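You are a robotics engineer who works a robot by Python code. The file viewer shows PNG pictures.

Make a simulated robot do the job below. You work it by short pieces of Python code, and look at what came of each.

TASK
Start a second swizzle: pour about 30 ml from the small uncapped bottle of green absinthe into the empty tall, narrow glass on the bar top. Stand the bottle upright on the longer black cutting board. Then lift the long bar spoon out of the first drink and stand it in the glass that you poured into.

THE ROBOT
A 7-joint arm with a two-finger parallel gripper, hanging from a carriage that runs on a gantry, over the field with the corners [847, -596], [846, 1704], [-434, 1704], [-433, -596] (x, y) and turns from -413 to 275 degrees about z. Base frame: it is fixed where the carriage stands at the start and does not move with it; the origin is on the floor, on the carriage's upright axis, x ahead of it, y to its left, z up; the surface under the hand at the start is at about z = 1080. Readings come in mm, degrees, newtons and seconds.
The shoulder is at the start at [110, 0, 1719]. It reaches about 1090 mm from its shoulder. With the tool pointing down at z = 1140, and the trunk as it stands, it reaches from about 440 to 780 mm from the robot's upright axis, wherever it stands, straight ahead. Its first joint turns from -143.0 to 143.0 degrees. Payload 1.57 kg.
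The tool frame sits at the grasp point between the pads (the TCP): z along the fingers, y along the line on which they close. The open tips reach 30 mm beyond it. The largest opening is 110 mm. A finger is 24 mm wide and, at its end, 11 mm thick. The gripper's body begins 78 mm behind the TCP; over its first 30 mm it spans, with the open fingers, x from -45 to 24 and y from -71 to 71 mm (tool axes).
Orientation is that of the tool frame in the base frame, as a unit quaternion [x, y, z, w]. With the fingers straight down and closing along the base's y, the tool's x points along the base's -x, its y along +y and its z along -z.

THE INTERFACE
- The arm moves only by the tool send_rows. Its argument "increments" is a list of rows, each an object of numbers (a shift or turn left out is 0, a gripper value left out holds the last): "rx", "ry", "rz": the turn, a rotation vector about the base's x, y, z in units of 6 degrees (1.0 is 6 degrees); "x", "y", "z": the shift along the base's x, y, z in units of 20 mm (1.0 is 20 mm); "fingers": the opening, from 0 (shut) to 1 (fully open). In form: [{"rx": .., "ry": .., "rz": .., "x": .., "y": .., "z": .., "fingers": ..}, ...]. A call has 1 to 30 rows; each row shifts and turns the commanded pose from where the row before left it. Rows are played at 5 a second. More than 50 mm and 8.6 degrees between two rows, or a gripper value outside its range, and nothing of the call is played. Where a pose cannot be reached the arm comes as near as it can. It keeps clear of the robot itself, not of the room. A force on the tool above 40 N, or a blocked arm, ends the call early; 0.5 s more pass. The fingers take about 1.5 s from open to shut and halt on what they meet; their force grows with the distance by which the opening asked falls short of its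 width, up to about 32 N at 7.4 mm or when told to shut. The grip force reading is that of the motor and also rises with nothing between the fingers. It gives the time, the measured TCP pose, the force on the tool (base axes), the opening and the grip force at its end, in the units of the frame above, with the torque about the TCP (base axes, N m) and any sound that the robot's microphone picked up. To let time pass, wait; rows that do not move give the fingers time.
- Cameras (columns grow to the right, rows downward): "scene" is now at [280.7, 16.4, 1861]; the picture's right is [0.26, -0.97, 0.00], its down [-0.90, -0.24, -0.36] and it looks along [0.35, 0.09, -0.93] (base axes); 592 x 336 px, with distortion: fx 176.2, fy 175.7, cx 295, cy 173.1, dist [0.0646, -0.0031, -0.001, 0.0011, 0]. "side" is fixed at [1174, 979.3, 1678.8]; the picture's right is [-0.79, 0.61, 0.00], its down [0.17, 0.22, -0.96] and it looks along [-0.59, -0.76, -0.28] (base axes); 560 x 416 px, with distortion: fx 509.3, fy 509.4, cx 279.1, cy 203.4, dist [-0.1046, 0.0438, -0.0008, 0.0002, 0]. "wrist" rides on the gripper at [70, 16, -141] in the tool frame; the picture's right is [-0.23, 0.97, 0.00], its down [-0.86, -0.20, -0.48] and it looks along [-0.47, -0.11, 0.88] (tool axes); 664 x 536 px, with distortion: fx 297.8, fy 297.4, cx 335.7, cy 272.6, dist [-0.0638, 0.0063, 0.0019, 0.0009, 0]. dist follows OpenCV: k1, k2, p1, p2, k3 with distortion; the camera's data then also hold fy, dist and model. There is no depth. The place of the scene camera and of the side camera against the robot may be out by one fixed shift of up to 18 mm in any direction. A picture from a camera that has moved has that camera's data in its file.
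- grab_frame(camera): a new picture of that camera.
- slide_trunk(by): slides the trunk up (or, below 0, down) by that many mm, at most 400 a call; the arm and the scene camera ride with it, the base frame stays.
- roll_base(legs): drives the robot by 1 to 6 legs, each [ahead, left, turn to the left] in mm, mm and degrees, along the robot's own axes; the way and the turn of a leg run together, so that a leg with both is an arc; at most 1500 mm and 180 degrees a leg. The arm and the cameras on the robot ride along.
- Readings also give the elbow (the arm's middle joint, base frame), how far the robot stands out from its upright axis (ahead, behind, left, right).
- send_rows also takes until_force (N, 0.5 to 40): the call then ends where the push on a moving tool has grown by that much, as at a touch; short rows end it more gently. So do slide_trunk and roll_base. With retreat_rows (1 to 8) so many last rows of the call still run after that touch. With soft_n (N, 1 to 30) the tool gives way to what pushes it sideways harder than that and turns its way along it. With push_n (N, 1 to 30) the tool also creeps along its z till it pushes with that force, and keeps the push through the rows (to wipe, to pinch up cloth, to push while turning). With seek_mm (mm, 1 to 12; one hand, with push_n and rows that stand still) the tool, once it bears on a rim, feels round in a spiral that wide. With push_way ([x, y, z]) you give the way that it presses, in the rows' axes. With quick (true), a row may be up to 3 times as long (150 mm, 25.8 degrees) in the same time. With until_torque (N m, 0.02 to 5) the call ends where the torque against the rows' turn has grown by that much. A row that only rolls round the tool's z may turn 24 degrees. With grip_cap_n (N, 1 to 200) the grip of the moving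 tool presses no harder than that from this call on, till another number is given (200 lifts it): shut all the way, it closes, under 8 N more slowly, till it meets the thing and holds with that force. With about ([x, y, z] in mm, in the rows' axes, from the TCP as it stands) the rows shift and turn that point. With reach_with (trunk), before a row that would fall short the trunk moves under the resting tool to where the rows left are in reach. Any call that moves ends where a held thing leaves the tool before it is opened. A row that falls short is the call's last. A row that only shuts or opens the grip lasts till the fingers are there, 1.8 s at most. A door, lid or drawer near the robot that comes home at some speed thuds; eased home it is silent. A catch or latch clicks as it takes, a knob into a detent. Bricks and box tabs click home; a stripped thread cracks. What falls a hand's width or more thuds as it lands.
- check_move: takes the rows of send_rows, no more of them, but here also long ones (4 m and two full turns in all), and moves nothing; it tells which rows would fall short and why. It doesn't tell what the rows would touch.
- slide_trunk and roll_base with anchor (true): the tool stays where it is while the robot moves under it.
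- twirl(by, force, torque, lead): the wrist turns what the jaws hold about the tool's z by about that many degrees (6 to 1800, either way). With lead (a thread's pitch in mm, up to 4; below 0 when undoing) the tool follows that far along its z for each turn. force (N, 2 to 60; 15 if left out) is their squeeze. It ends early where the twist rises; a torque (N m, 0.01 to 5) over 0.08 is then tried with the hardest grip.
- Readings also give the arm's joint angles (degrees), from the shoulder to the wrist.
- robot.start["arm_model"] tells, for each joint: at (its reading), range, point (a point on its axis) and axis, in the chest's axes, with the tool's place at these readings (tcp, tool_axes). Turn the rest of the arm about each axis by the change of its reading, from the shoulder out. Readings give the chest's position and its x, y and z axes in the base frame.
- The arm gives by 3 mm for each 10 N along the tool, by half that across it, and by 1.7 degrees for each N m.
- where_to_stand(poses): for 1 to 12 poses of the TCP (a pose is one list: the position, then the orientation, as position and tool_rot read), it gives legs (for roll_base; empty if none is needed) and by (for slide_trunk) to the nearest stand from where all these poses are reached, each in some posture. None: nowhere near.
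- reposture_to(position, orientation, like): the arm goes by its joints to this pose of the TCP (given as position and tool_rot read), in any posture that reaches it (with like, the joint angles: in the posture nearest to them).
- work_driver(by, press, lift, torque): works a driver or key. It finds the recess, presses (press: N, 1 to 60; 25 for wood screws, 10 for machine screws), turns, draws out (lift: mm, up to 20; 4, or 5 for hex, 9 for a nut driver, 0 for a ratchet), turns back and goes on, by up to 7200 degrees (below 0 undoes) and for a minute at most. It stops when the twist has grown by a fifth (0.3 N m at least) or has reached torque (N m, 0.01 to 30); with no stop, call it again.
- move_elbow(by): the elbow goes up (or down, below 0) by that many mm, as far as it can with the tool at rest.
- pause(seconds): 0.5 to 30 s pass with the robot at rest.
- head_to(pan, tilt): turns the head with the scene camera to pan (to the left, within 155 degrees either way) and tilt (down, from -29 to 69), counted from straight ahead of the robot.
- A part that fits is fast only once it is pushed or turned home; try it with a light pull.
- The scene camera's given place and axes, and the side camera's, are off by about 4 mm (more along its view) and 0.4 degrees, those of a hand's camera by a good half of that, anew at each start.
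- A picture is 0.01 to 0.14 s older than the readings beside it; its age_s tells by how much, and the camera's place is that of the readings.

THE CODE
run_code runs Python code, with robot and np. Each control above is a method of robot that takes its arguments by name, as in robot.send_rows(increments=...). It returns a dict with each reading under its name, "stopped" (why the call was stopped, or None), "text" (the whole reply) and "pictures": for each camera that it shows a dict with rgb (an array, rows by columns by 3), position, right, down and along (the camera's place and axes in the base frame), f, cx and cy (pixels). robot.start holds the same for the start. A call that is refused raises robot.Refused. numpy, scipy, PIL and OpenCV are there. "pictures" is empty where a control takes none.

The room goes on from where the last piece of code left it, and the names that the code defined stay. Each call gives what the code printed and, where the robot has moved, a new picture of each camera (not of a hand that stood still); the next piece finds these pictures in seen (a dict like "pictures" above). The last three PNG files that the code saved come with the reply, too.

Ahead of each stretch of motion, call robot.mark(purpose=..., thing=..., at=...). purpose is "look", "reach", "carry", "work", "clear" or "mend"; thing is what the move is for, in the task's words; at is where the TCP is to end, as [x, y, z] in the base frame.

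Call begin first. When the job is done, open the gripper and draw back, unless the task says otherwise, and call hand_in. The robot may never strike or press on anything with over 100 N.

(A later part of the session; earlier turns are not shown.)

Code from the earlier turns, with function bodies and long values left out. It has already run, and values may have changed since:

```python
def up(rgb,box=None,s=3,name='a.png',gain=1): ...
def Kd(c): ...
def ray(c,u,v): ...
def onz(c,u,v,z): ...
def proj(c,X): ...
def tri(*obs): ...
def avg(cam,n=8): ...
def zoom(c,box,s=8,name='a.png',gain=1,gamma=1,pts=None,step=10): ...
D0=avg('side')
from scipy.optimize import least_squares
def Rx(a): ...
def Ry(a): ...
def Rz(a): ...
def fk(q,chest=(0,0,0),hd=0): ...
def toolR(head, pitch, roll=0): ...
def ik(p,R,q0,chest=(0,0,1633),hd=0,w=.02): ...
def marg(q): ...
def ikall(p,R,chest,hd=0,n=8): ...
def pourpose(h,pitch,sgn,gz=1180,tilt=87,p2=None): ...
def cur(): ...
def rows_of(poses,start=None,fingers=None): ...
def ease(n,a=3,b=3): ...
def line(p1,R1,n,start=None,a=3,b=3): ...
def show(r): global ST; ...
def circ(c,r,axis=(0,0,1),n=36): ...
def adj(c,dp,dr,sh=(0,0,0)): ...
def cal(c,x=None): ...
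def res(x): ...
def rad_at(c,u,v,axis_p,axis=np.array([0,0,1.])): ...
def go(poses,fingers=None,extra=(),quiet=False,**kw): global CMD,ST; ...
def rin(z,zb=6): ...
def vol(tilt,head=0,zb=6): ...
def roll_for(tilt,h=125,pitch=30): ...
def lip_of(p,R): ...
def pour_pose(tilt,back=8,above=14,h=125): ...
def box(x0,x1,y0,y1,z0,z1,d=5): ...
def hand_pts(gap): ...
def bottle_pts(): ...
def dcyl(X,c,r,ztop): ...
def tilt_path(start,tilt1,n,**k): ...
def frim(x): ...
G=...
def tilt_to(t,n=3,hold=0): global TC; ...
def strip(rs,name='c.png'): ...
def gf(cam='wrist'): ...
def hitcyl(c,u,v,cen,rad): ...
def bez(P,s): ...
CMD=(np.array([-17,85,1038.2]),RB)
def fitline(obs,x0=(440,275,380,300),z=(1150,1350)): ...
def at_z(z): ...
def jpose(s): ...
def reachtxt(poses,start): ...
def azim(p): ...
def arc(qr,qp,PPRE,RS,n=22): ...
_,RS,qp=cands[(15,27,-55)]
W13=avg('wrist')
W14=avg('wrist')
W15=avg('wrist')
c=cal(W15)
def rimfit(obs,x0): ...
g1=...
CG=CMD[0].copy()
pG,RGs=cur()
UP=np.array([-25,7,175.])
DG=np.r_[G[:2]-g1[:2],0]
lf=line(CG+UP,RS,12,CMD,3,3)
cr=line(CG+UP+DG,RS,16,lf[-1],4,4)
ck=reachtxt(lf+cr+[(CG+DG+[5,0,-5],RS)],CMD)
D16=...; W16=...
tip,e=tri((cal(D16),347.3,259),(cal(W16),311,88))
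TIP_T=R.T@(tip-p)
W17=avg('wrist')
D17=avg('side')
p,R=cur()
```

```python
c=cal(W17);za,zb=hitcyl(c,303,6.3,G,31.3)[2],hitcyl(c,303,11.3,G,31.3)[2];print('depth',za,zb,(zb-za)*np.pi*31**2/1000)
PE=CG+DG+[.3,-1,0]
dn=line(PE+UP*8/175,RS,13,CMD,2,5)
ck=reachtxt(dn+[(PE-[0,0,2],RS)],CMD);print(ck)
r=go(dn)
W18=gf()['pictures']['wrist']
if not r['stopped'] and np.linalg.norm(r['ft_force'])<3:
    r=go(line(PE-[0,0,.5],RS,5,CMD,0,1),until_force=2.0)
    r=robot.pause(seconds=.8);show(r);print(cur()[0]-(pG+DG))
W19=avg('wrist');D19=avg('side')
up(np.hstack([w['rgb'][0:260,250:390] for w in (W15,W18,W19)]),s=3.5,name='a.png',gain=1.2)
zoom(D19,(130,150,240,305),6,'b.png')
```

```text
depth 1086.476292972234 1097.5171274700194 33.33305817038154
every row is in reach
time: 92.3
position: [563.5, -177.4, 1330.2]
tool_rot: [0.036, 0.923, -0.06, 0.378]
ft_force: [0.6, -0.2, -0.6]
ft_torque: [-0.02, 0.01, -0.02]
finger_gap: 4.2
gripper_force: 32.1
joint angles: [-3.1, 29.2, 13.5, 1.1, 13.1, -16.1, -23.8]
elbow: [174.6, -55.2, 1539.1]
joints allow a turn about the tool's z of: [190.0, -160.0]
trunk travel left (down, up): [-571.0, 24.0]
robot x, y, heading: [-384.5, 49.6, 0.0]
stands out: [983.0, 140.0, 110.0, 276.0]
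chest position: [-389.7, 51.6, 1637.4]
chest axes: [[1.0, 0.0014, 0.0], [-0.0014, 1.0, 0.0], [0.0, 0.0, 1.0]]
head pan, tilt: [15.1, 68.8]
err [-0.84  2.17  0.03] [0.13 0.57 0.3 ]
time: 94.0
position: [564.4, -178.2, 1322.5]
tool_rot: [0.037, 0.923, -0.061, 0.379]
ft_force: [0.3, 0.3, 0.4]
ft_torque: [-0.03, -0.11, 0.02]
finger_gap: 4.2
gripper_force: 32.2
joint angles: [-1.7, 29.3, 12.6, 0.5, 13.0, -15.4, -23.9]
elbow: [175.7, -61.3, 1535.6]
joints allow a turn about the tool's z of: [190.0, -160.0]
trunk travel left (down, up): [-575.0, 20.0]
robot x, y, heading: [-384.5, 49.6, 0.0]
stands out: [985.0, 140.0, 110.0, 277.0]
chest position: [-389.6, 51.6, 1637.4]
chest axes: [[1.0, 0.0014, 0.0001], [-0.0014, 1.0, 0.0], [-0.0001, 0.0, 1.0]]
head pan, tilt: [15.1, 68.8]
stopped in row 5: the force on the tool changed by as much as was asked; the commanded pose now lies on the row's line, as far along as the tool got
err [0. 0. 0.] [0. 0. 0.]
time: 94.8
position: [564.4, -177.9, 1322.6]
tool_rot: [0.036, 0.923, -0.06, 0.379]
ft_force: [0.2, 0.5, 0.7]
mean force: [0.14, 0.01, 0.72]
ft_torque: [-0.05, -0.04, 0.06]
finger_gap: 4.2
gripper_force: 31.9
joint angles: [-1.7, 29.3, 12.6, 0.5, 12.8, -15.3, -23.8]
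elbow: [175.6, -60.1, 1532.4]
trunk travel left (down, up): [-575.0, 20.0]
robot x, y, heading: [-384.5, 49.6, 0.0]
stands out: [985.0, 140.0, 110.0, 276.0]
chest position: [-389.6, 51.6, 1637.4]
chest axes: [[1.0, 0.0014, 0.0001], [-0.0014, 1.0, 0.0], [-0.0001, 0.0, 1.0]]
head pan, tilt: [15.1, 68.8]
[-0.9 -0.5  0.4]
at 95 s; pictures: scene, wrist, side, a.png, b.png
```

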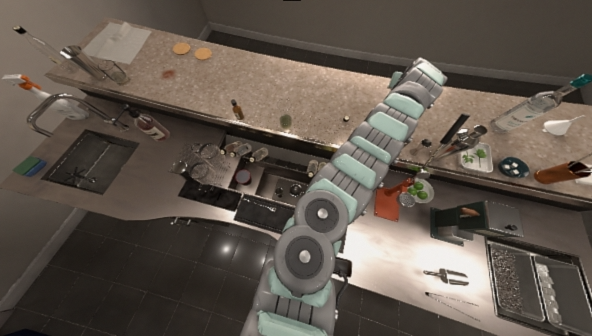

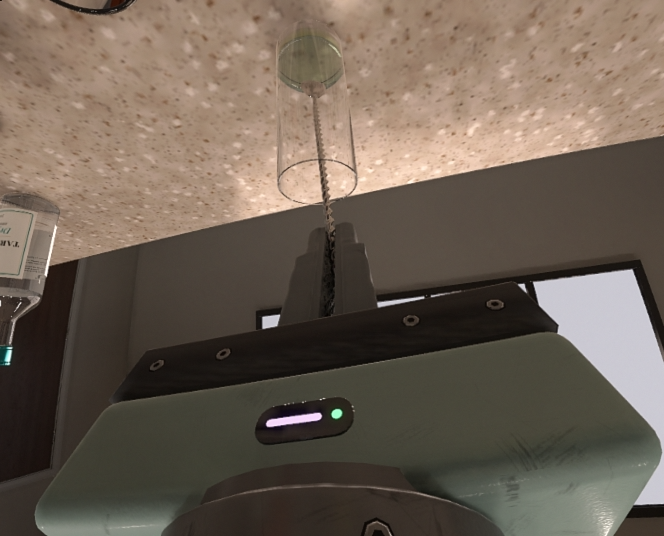

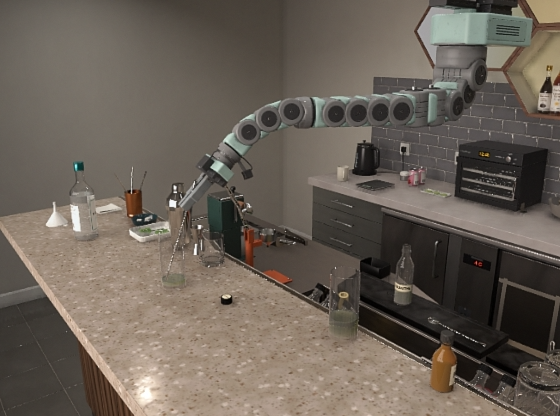

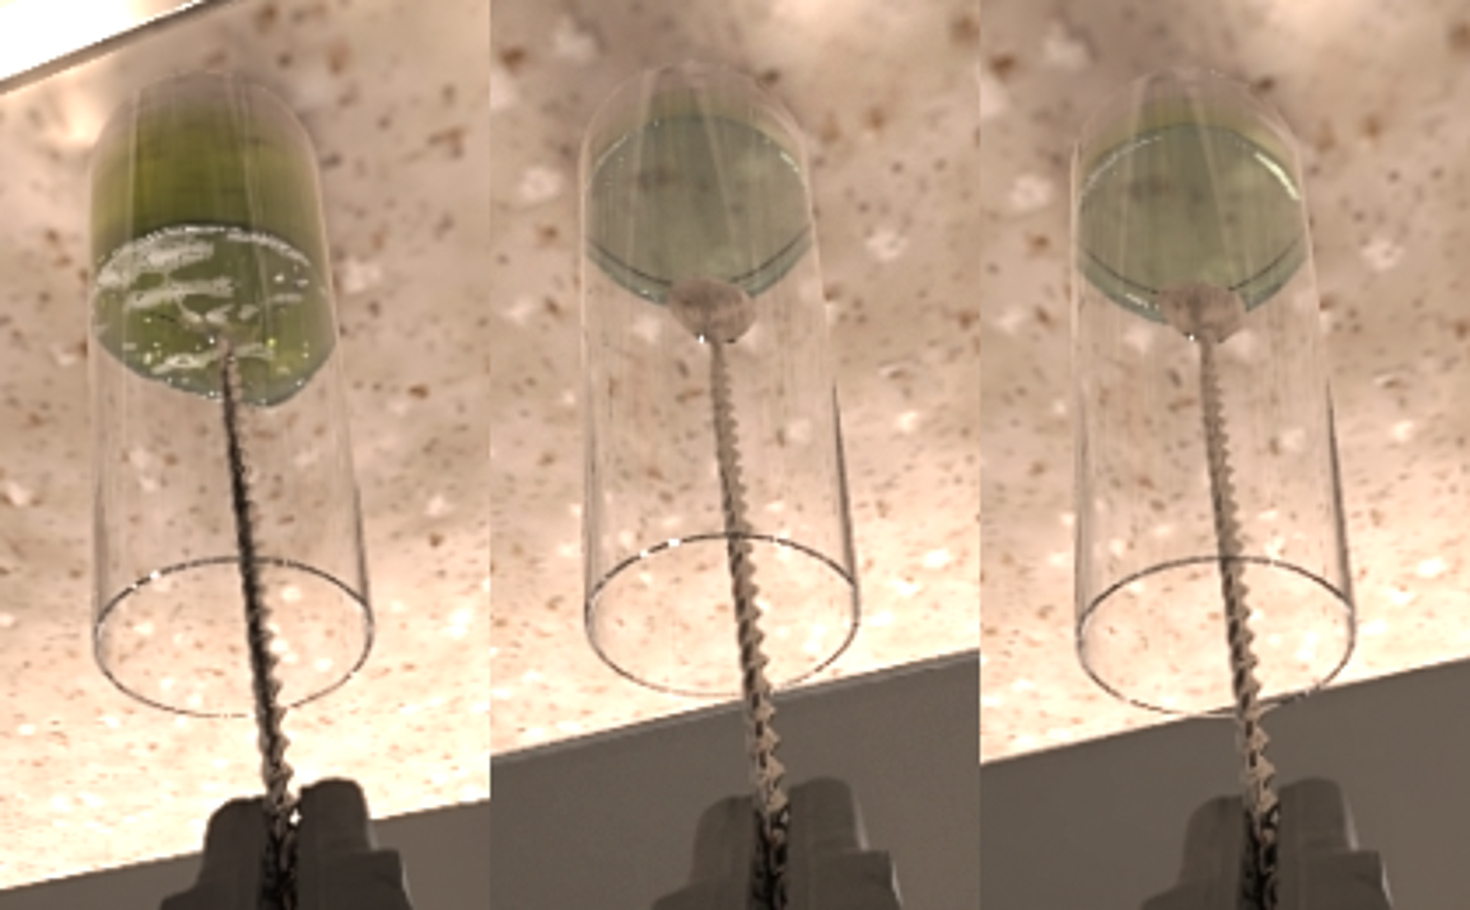

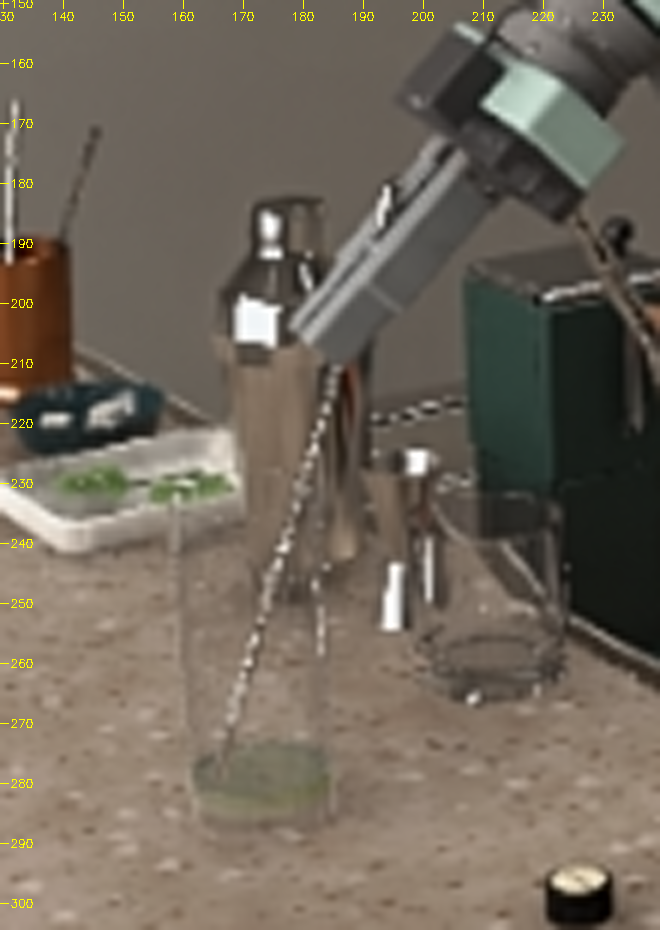

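```python
PF=CMD[0]+[-110,18,150]
out=line(PF,CMD[1],9,CMD,3,3)
print(reachtxt(out,CMD))
robot.mark(purpose="clear",thing="long bar spoon standing in the poured glass",at=PF.tolist())
r=go([CMD]+out,fingers=[.55]*4+[.7,.85,1,1,1,1])
r=robot.pause(seconds=1.5);ST=r;print(r['text'])
W20=avg('wrist');D20=avg('side');S20=avg('scene')
up(D20['rgb'][130:416],s=3,name='a.png')
up(np.abs(D20['rgb']-D0['rgb']*D20['rgb'][350:,100:400].mean()/D0['rgb'][350:,100:400].mean())[130:416],s=3,name='b.png',gain=5)
zoom(S20,(160,60,480,290),5,'c.png',step=50,gamma=.85)
```

```text
every row is in reach
time: 98.3
position: [455.1, -160.5, 1471.6]
tool_rot: [0.036, 0.921, -0.063, 0.382]
ft_force: [0.5, 0.4, -0.3]
ft_torque: [0.03, -0.02, -0.02]
finger_gap: 109.7
gripper_force: 0.1
joint angles: [-14.2, 21.8, 29.3, 17.5, 36.0, -31.9, -8.5]
elbow: [90.9, -78.5, 1527.6]
joints allow a turn about the tool's z of: [180.0, -160.0]
trunk travel left (down, up): [-575.0, 20.0]
robot x, y, heading: [-384.5, 49.6, 0.0]
stands out: [880.0, 140.0, 110.0, 283.0]
chest position: [-389.7, 51.6, 1637.9]
chest axes: [[1.0, 0.0014, 0.0], [-0.0014, 1.0, 0.0], [0.0, 0.0, 1.0]]
head pan, tilt: [15.1, 68.8]
err [ 0.7 -0.3 -0.9] [-0.28 -0.39  0.03]
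time: 99.8
position: [455.0, -160.5, 1472.1]
tool_rot: [0.037, 0.921, -0.063, 0.383]
ft_force: [0.0, 0.8, -0.2]
mean force: [0.04, 0.37, 0.15]
ft_torque: [0.05, 0.01, 0.04]
finger_gap: 109.7
gripper_force: 0.1
joint angles: [-14.2, 21.9, 29.3, 17.4, 35.9, -31.9, -8.5]
elbow: [96.5, -79.5, 1529.7]
trunk travel left (down, up): [-575.0, 20.0]
robot x, y, heading: [-384.5, 49.6, 0.0]
stands out: [880.0, 140.0, 110.0, 283.0]
chest position: [-389.7, 51.6, 1637.9]
chest axes: [[1.0, 0.0014, 0.0], [-0.0014, 1.0, 0.0], [0.0, 0.0, 1.0]]
head pan, tilt: [15.1, 68.8]
at 100 s; pictures: scene, wrist, side, a.png, b.png, c.png
```

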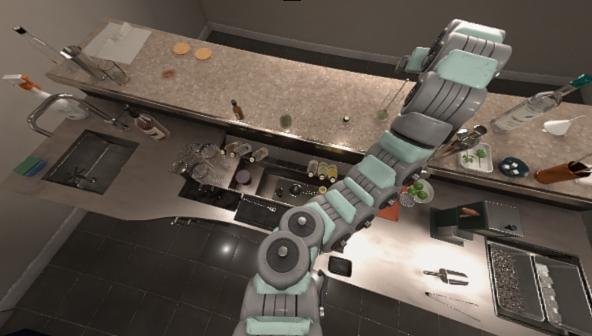

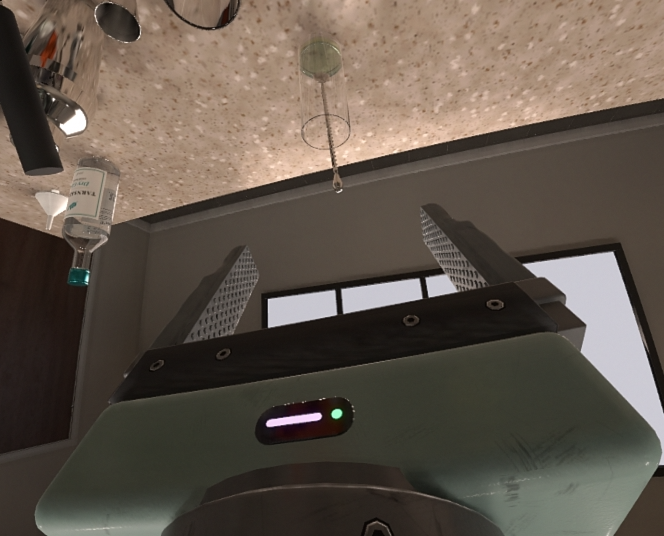

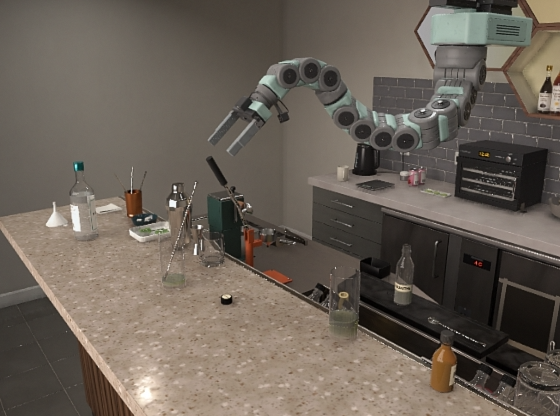

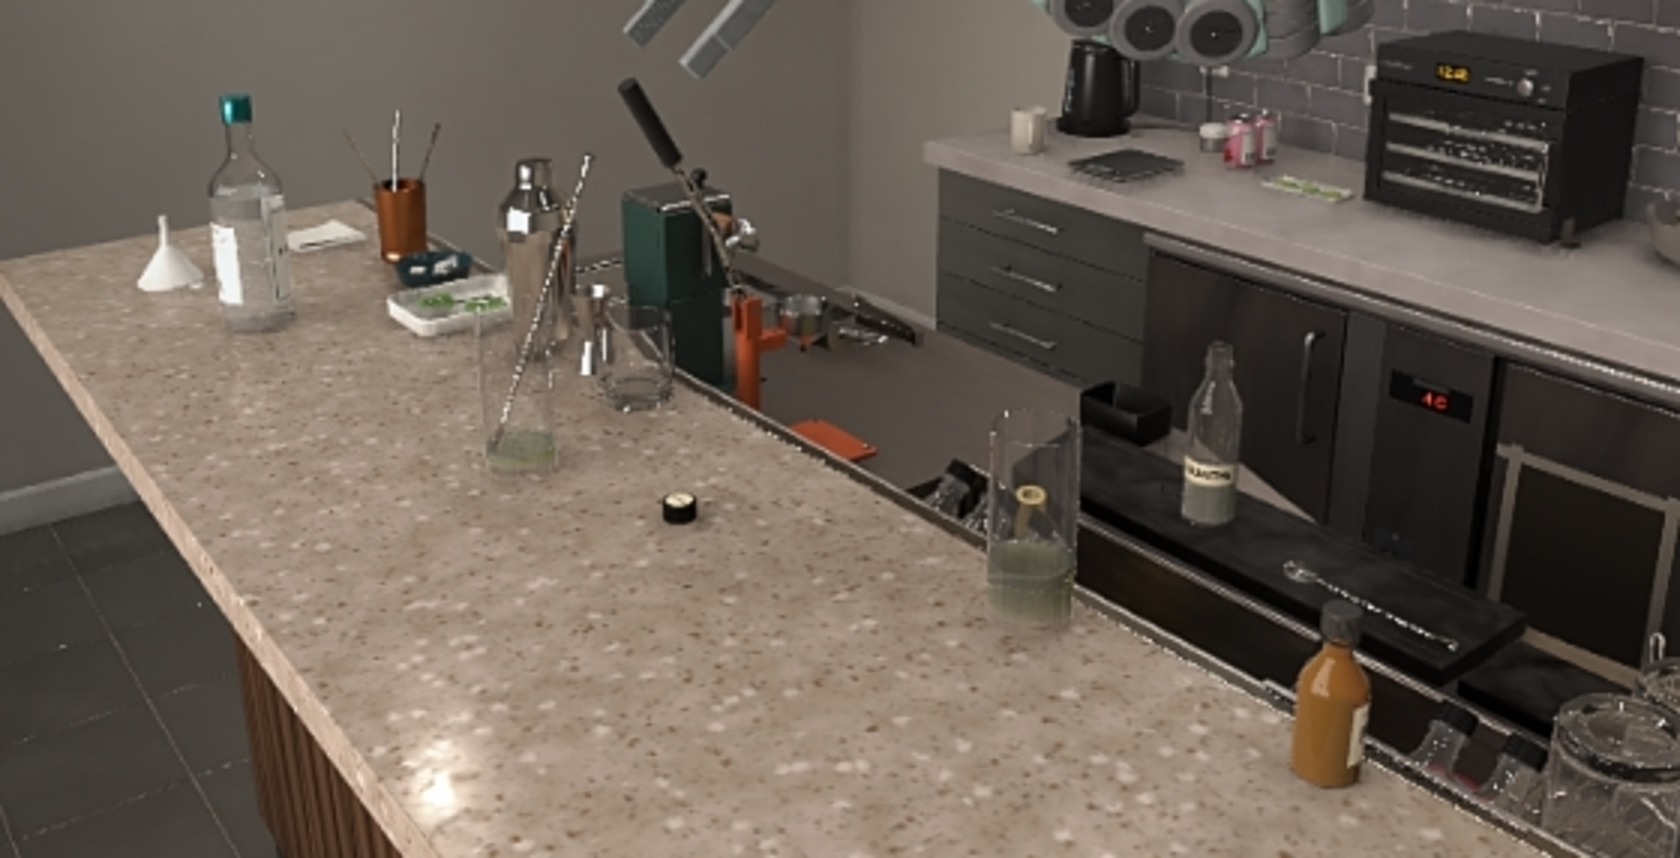

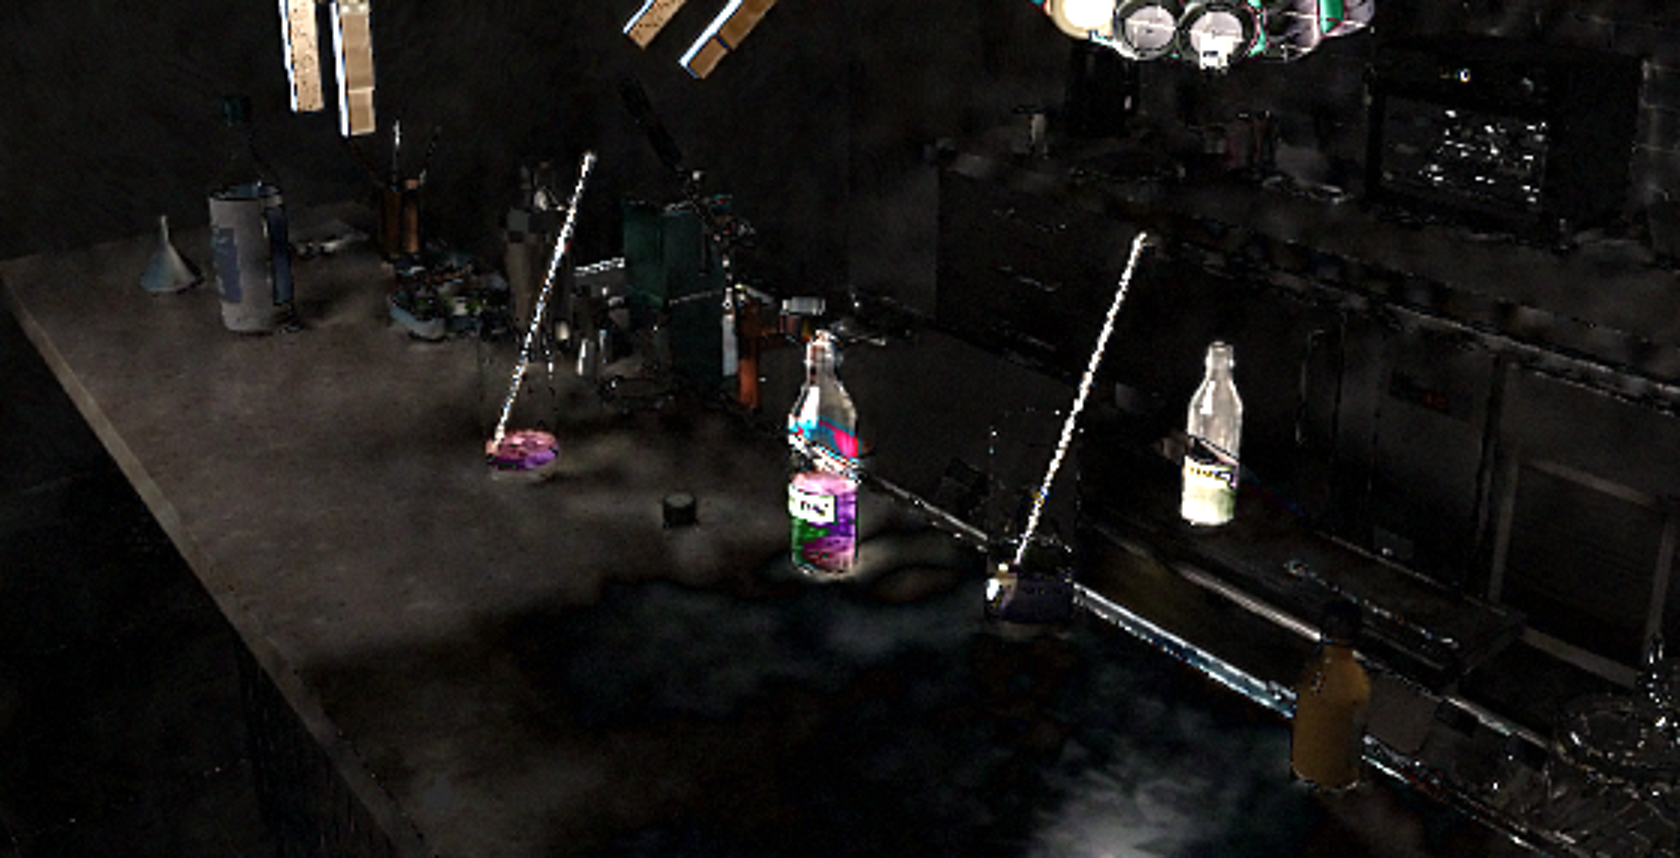

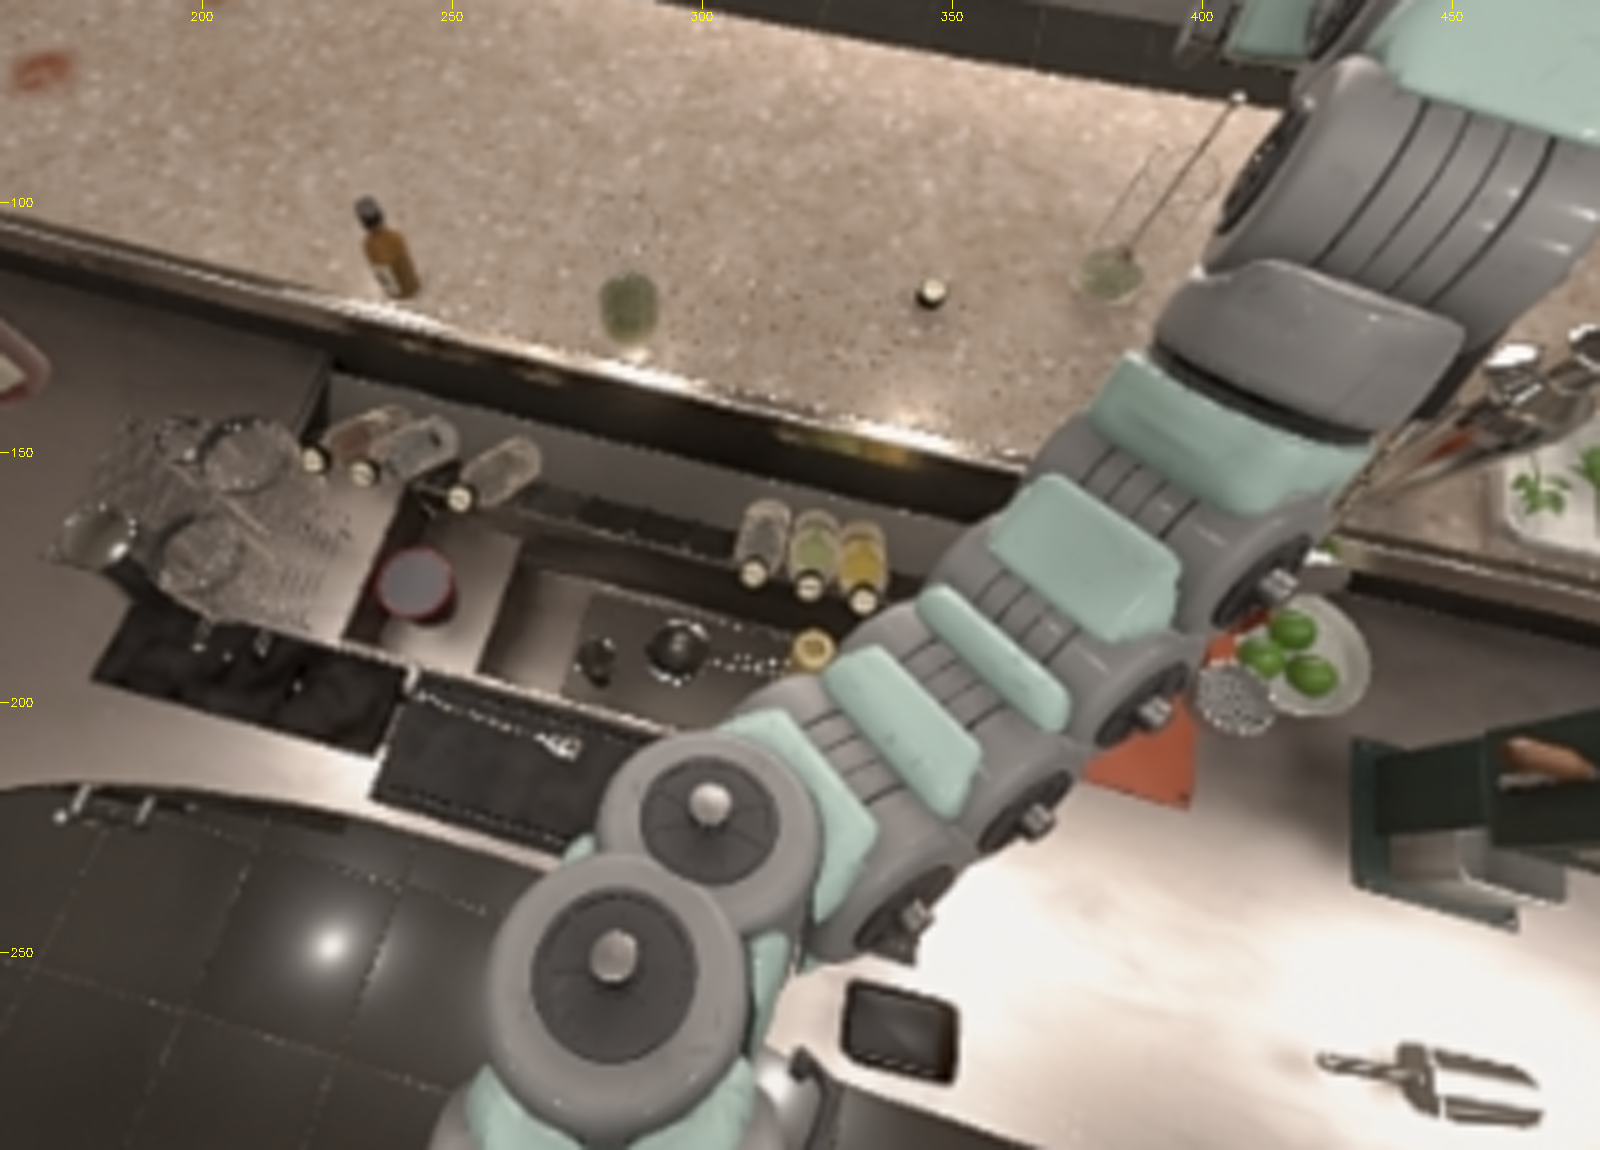

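Request:
hand_in()

```text
Handed in.
```

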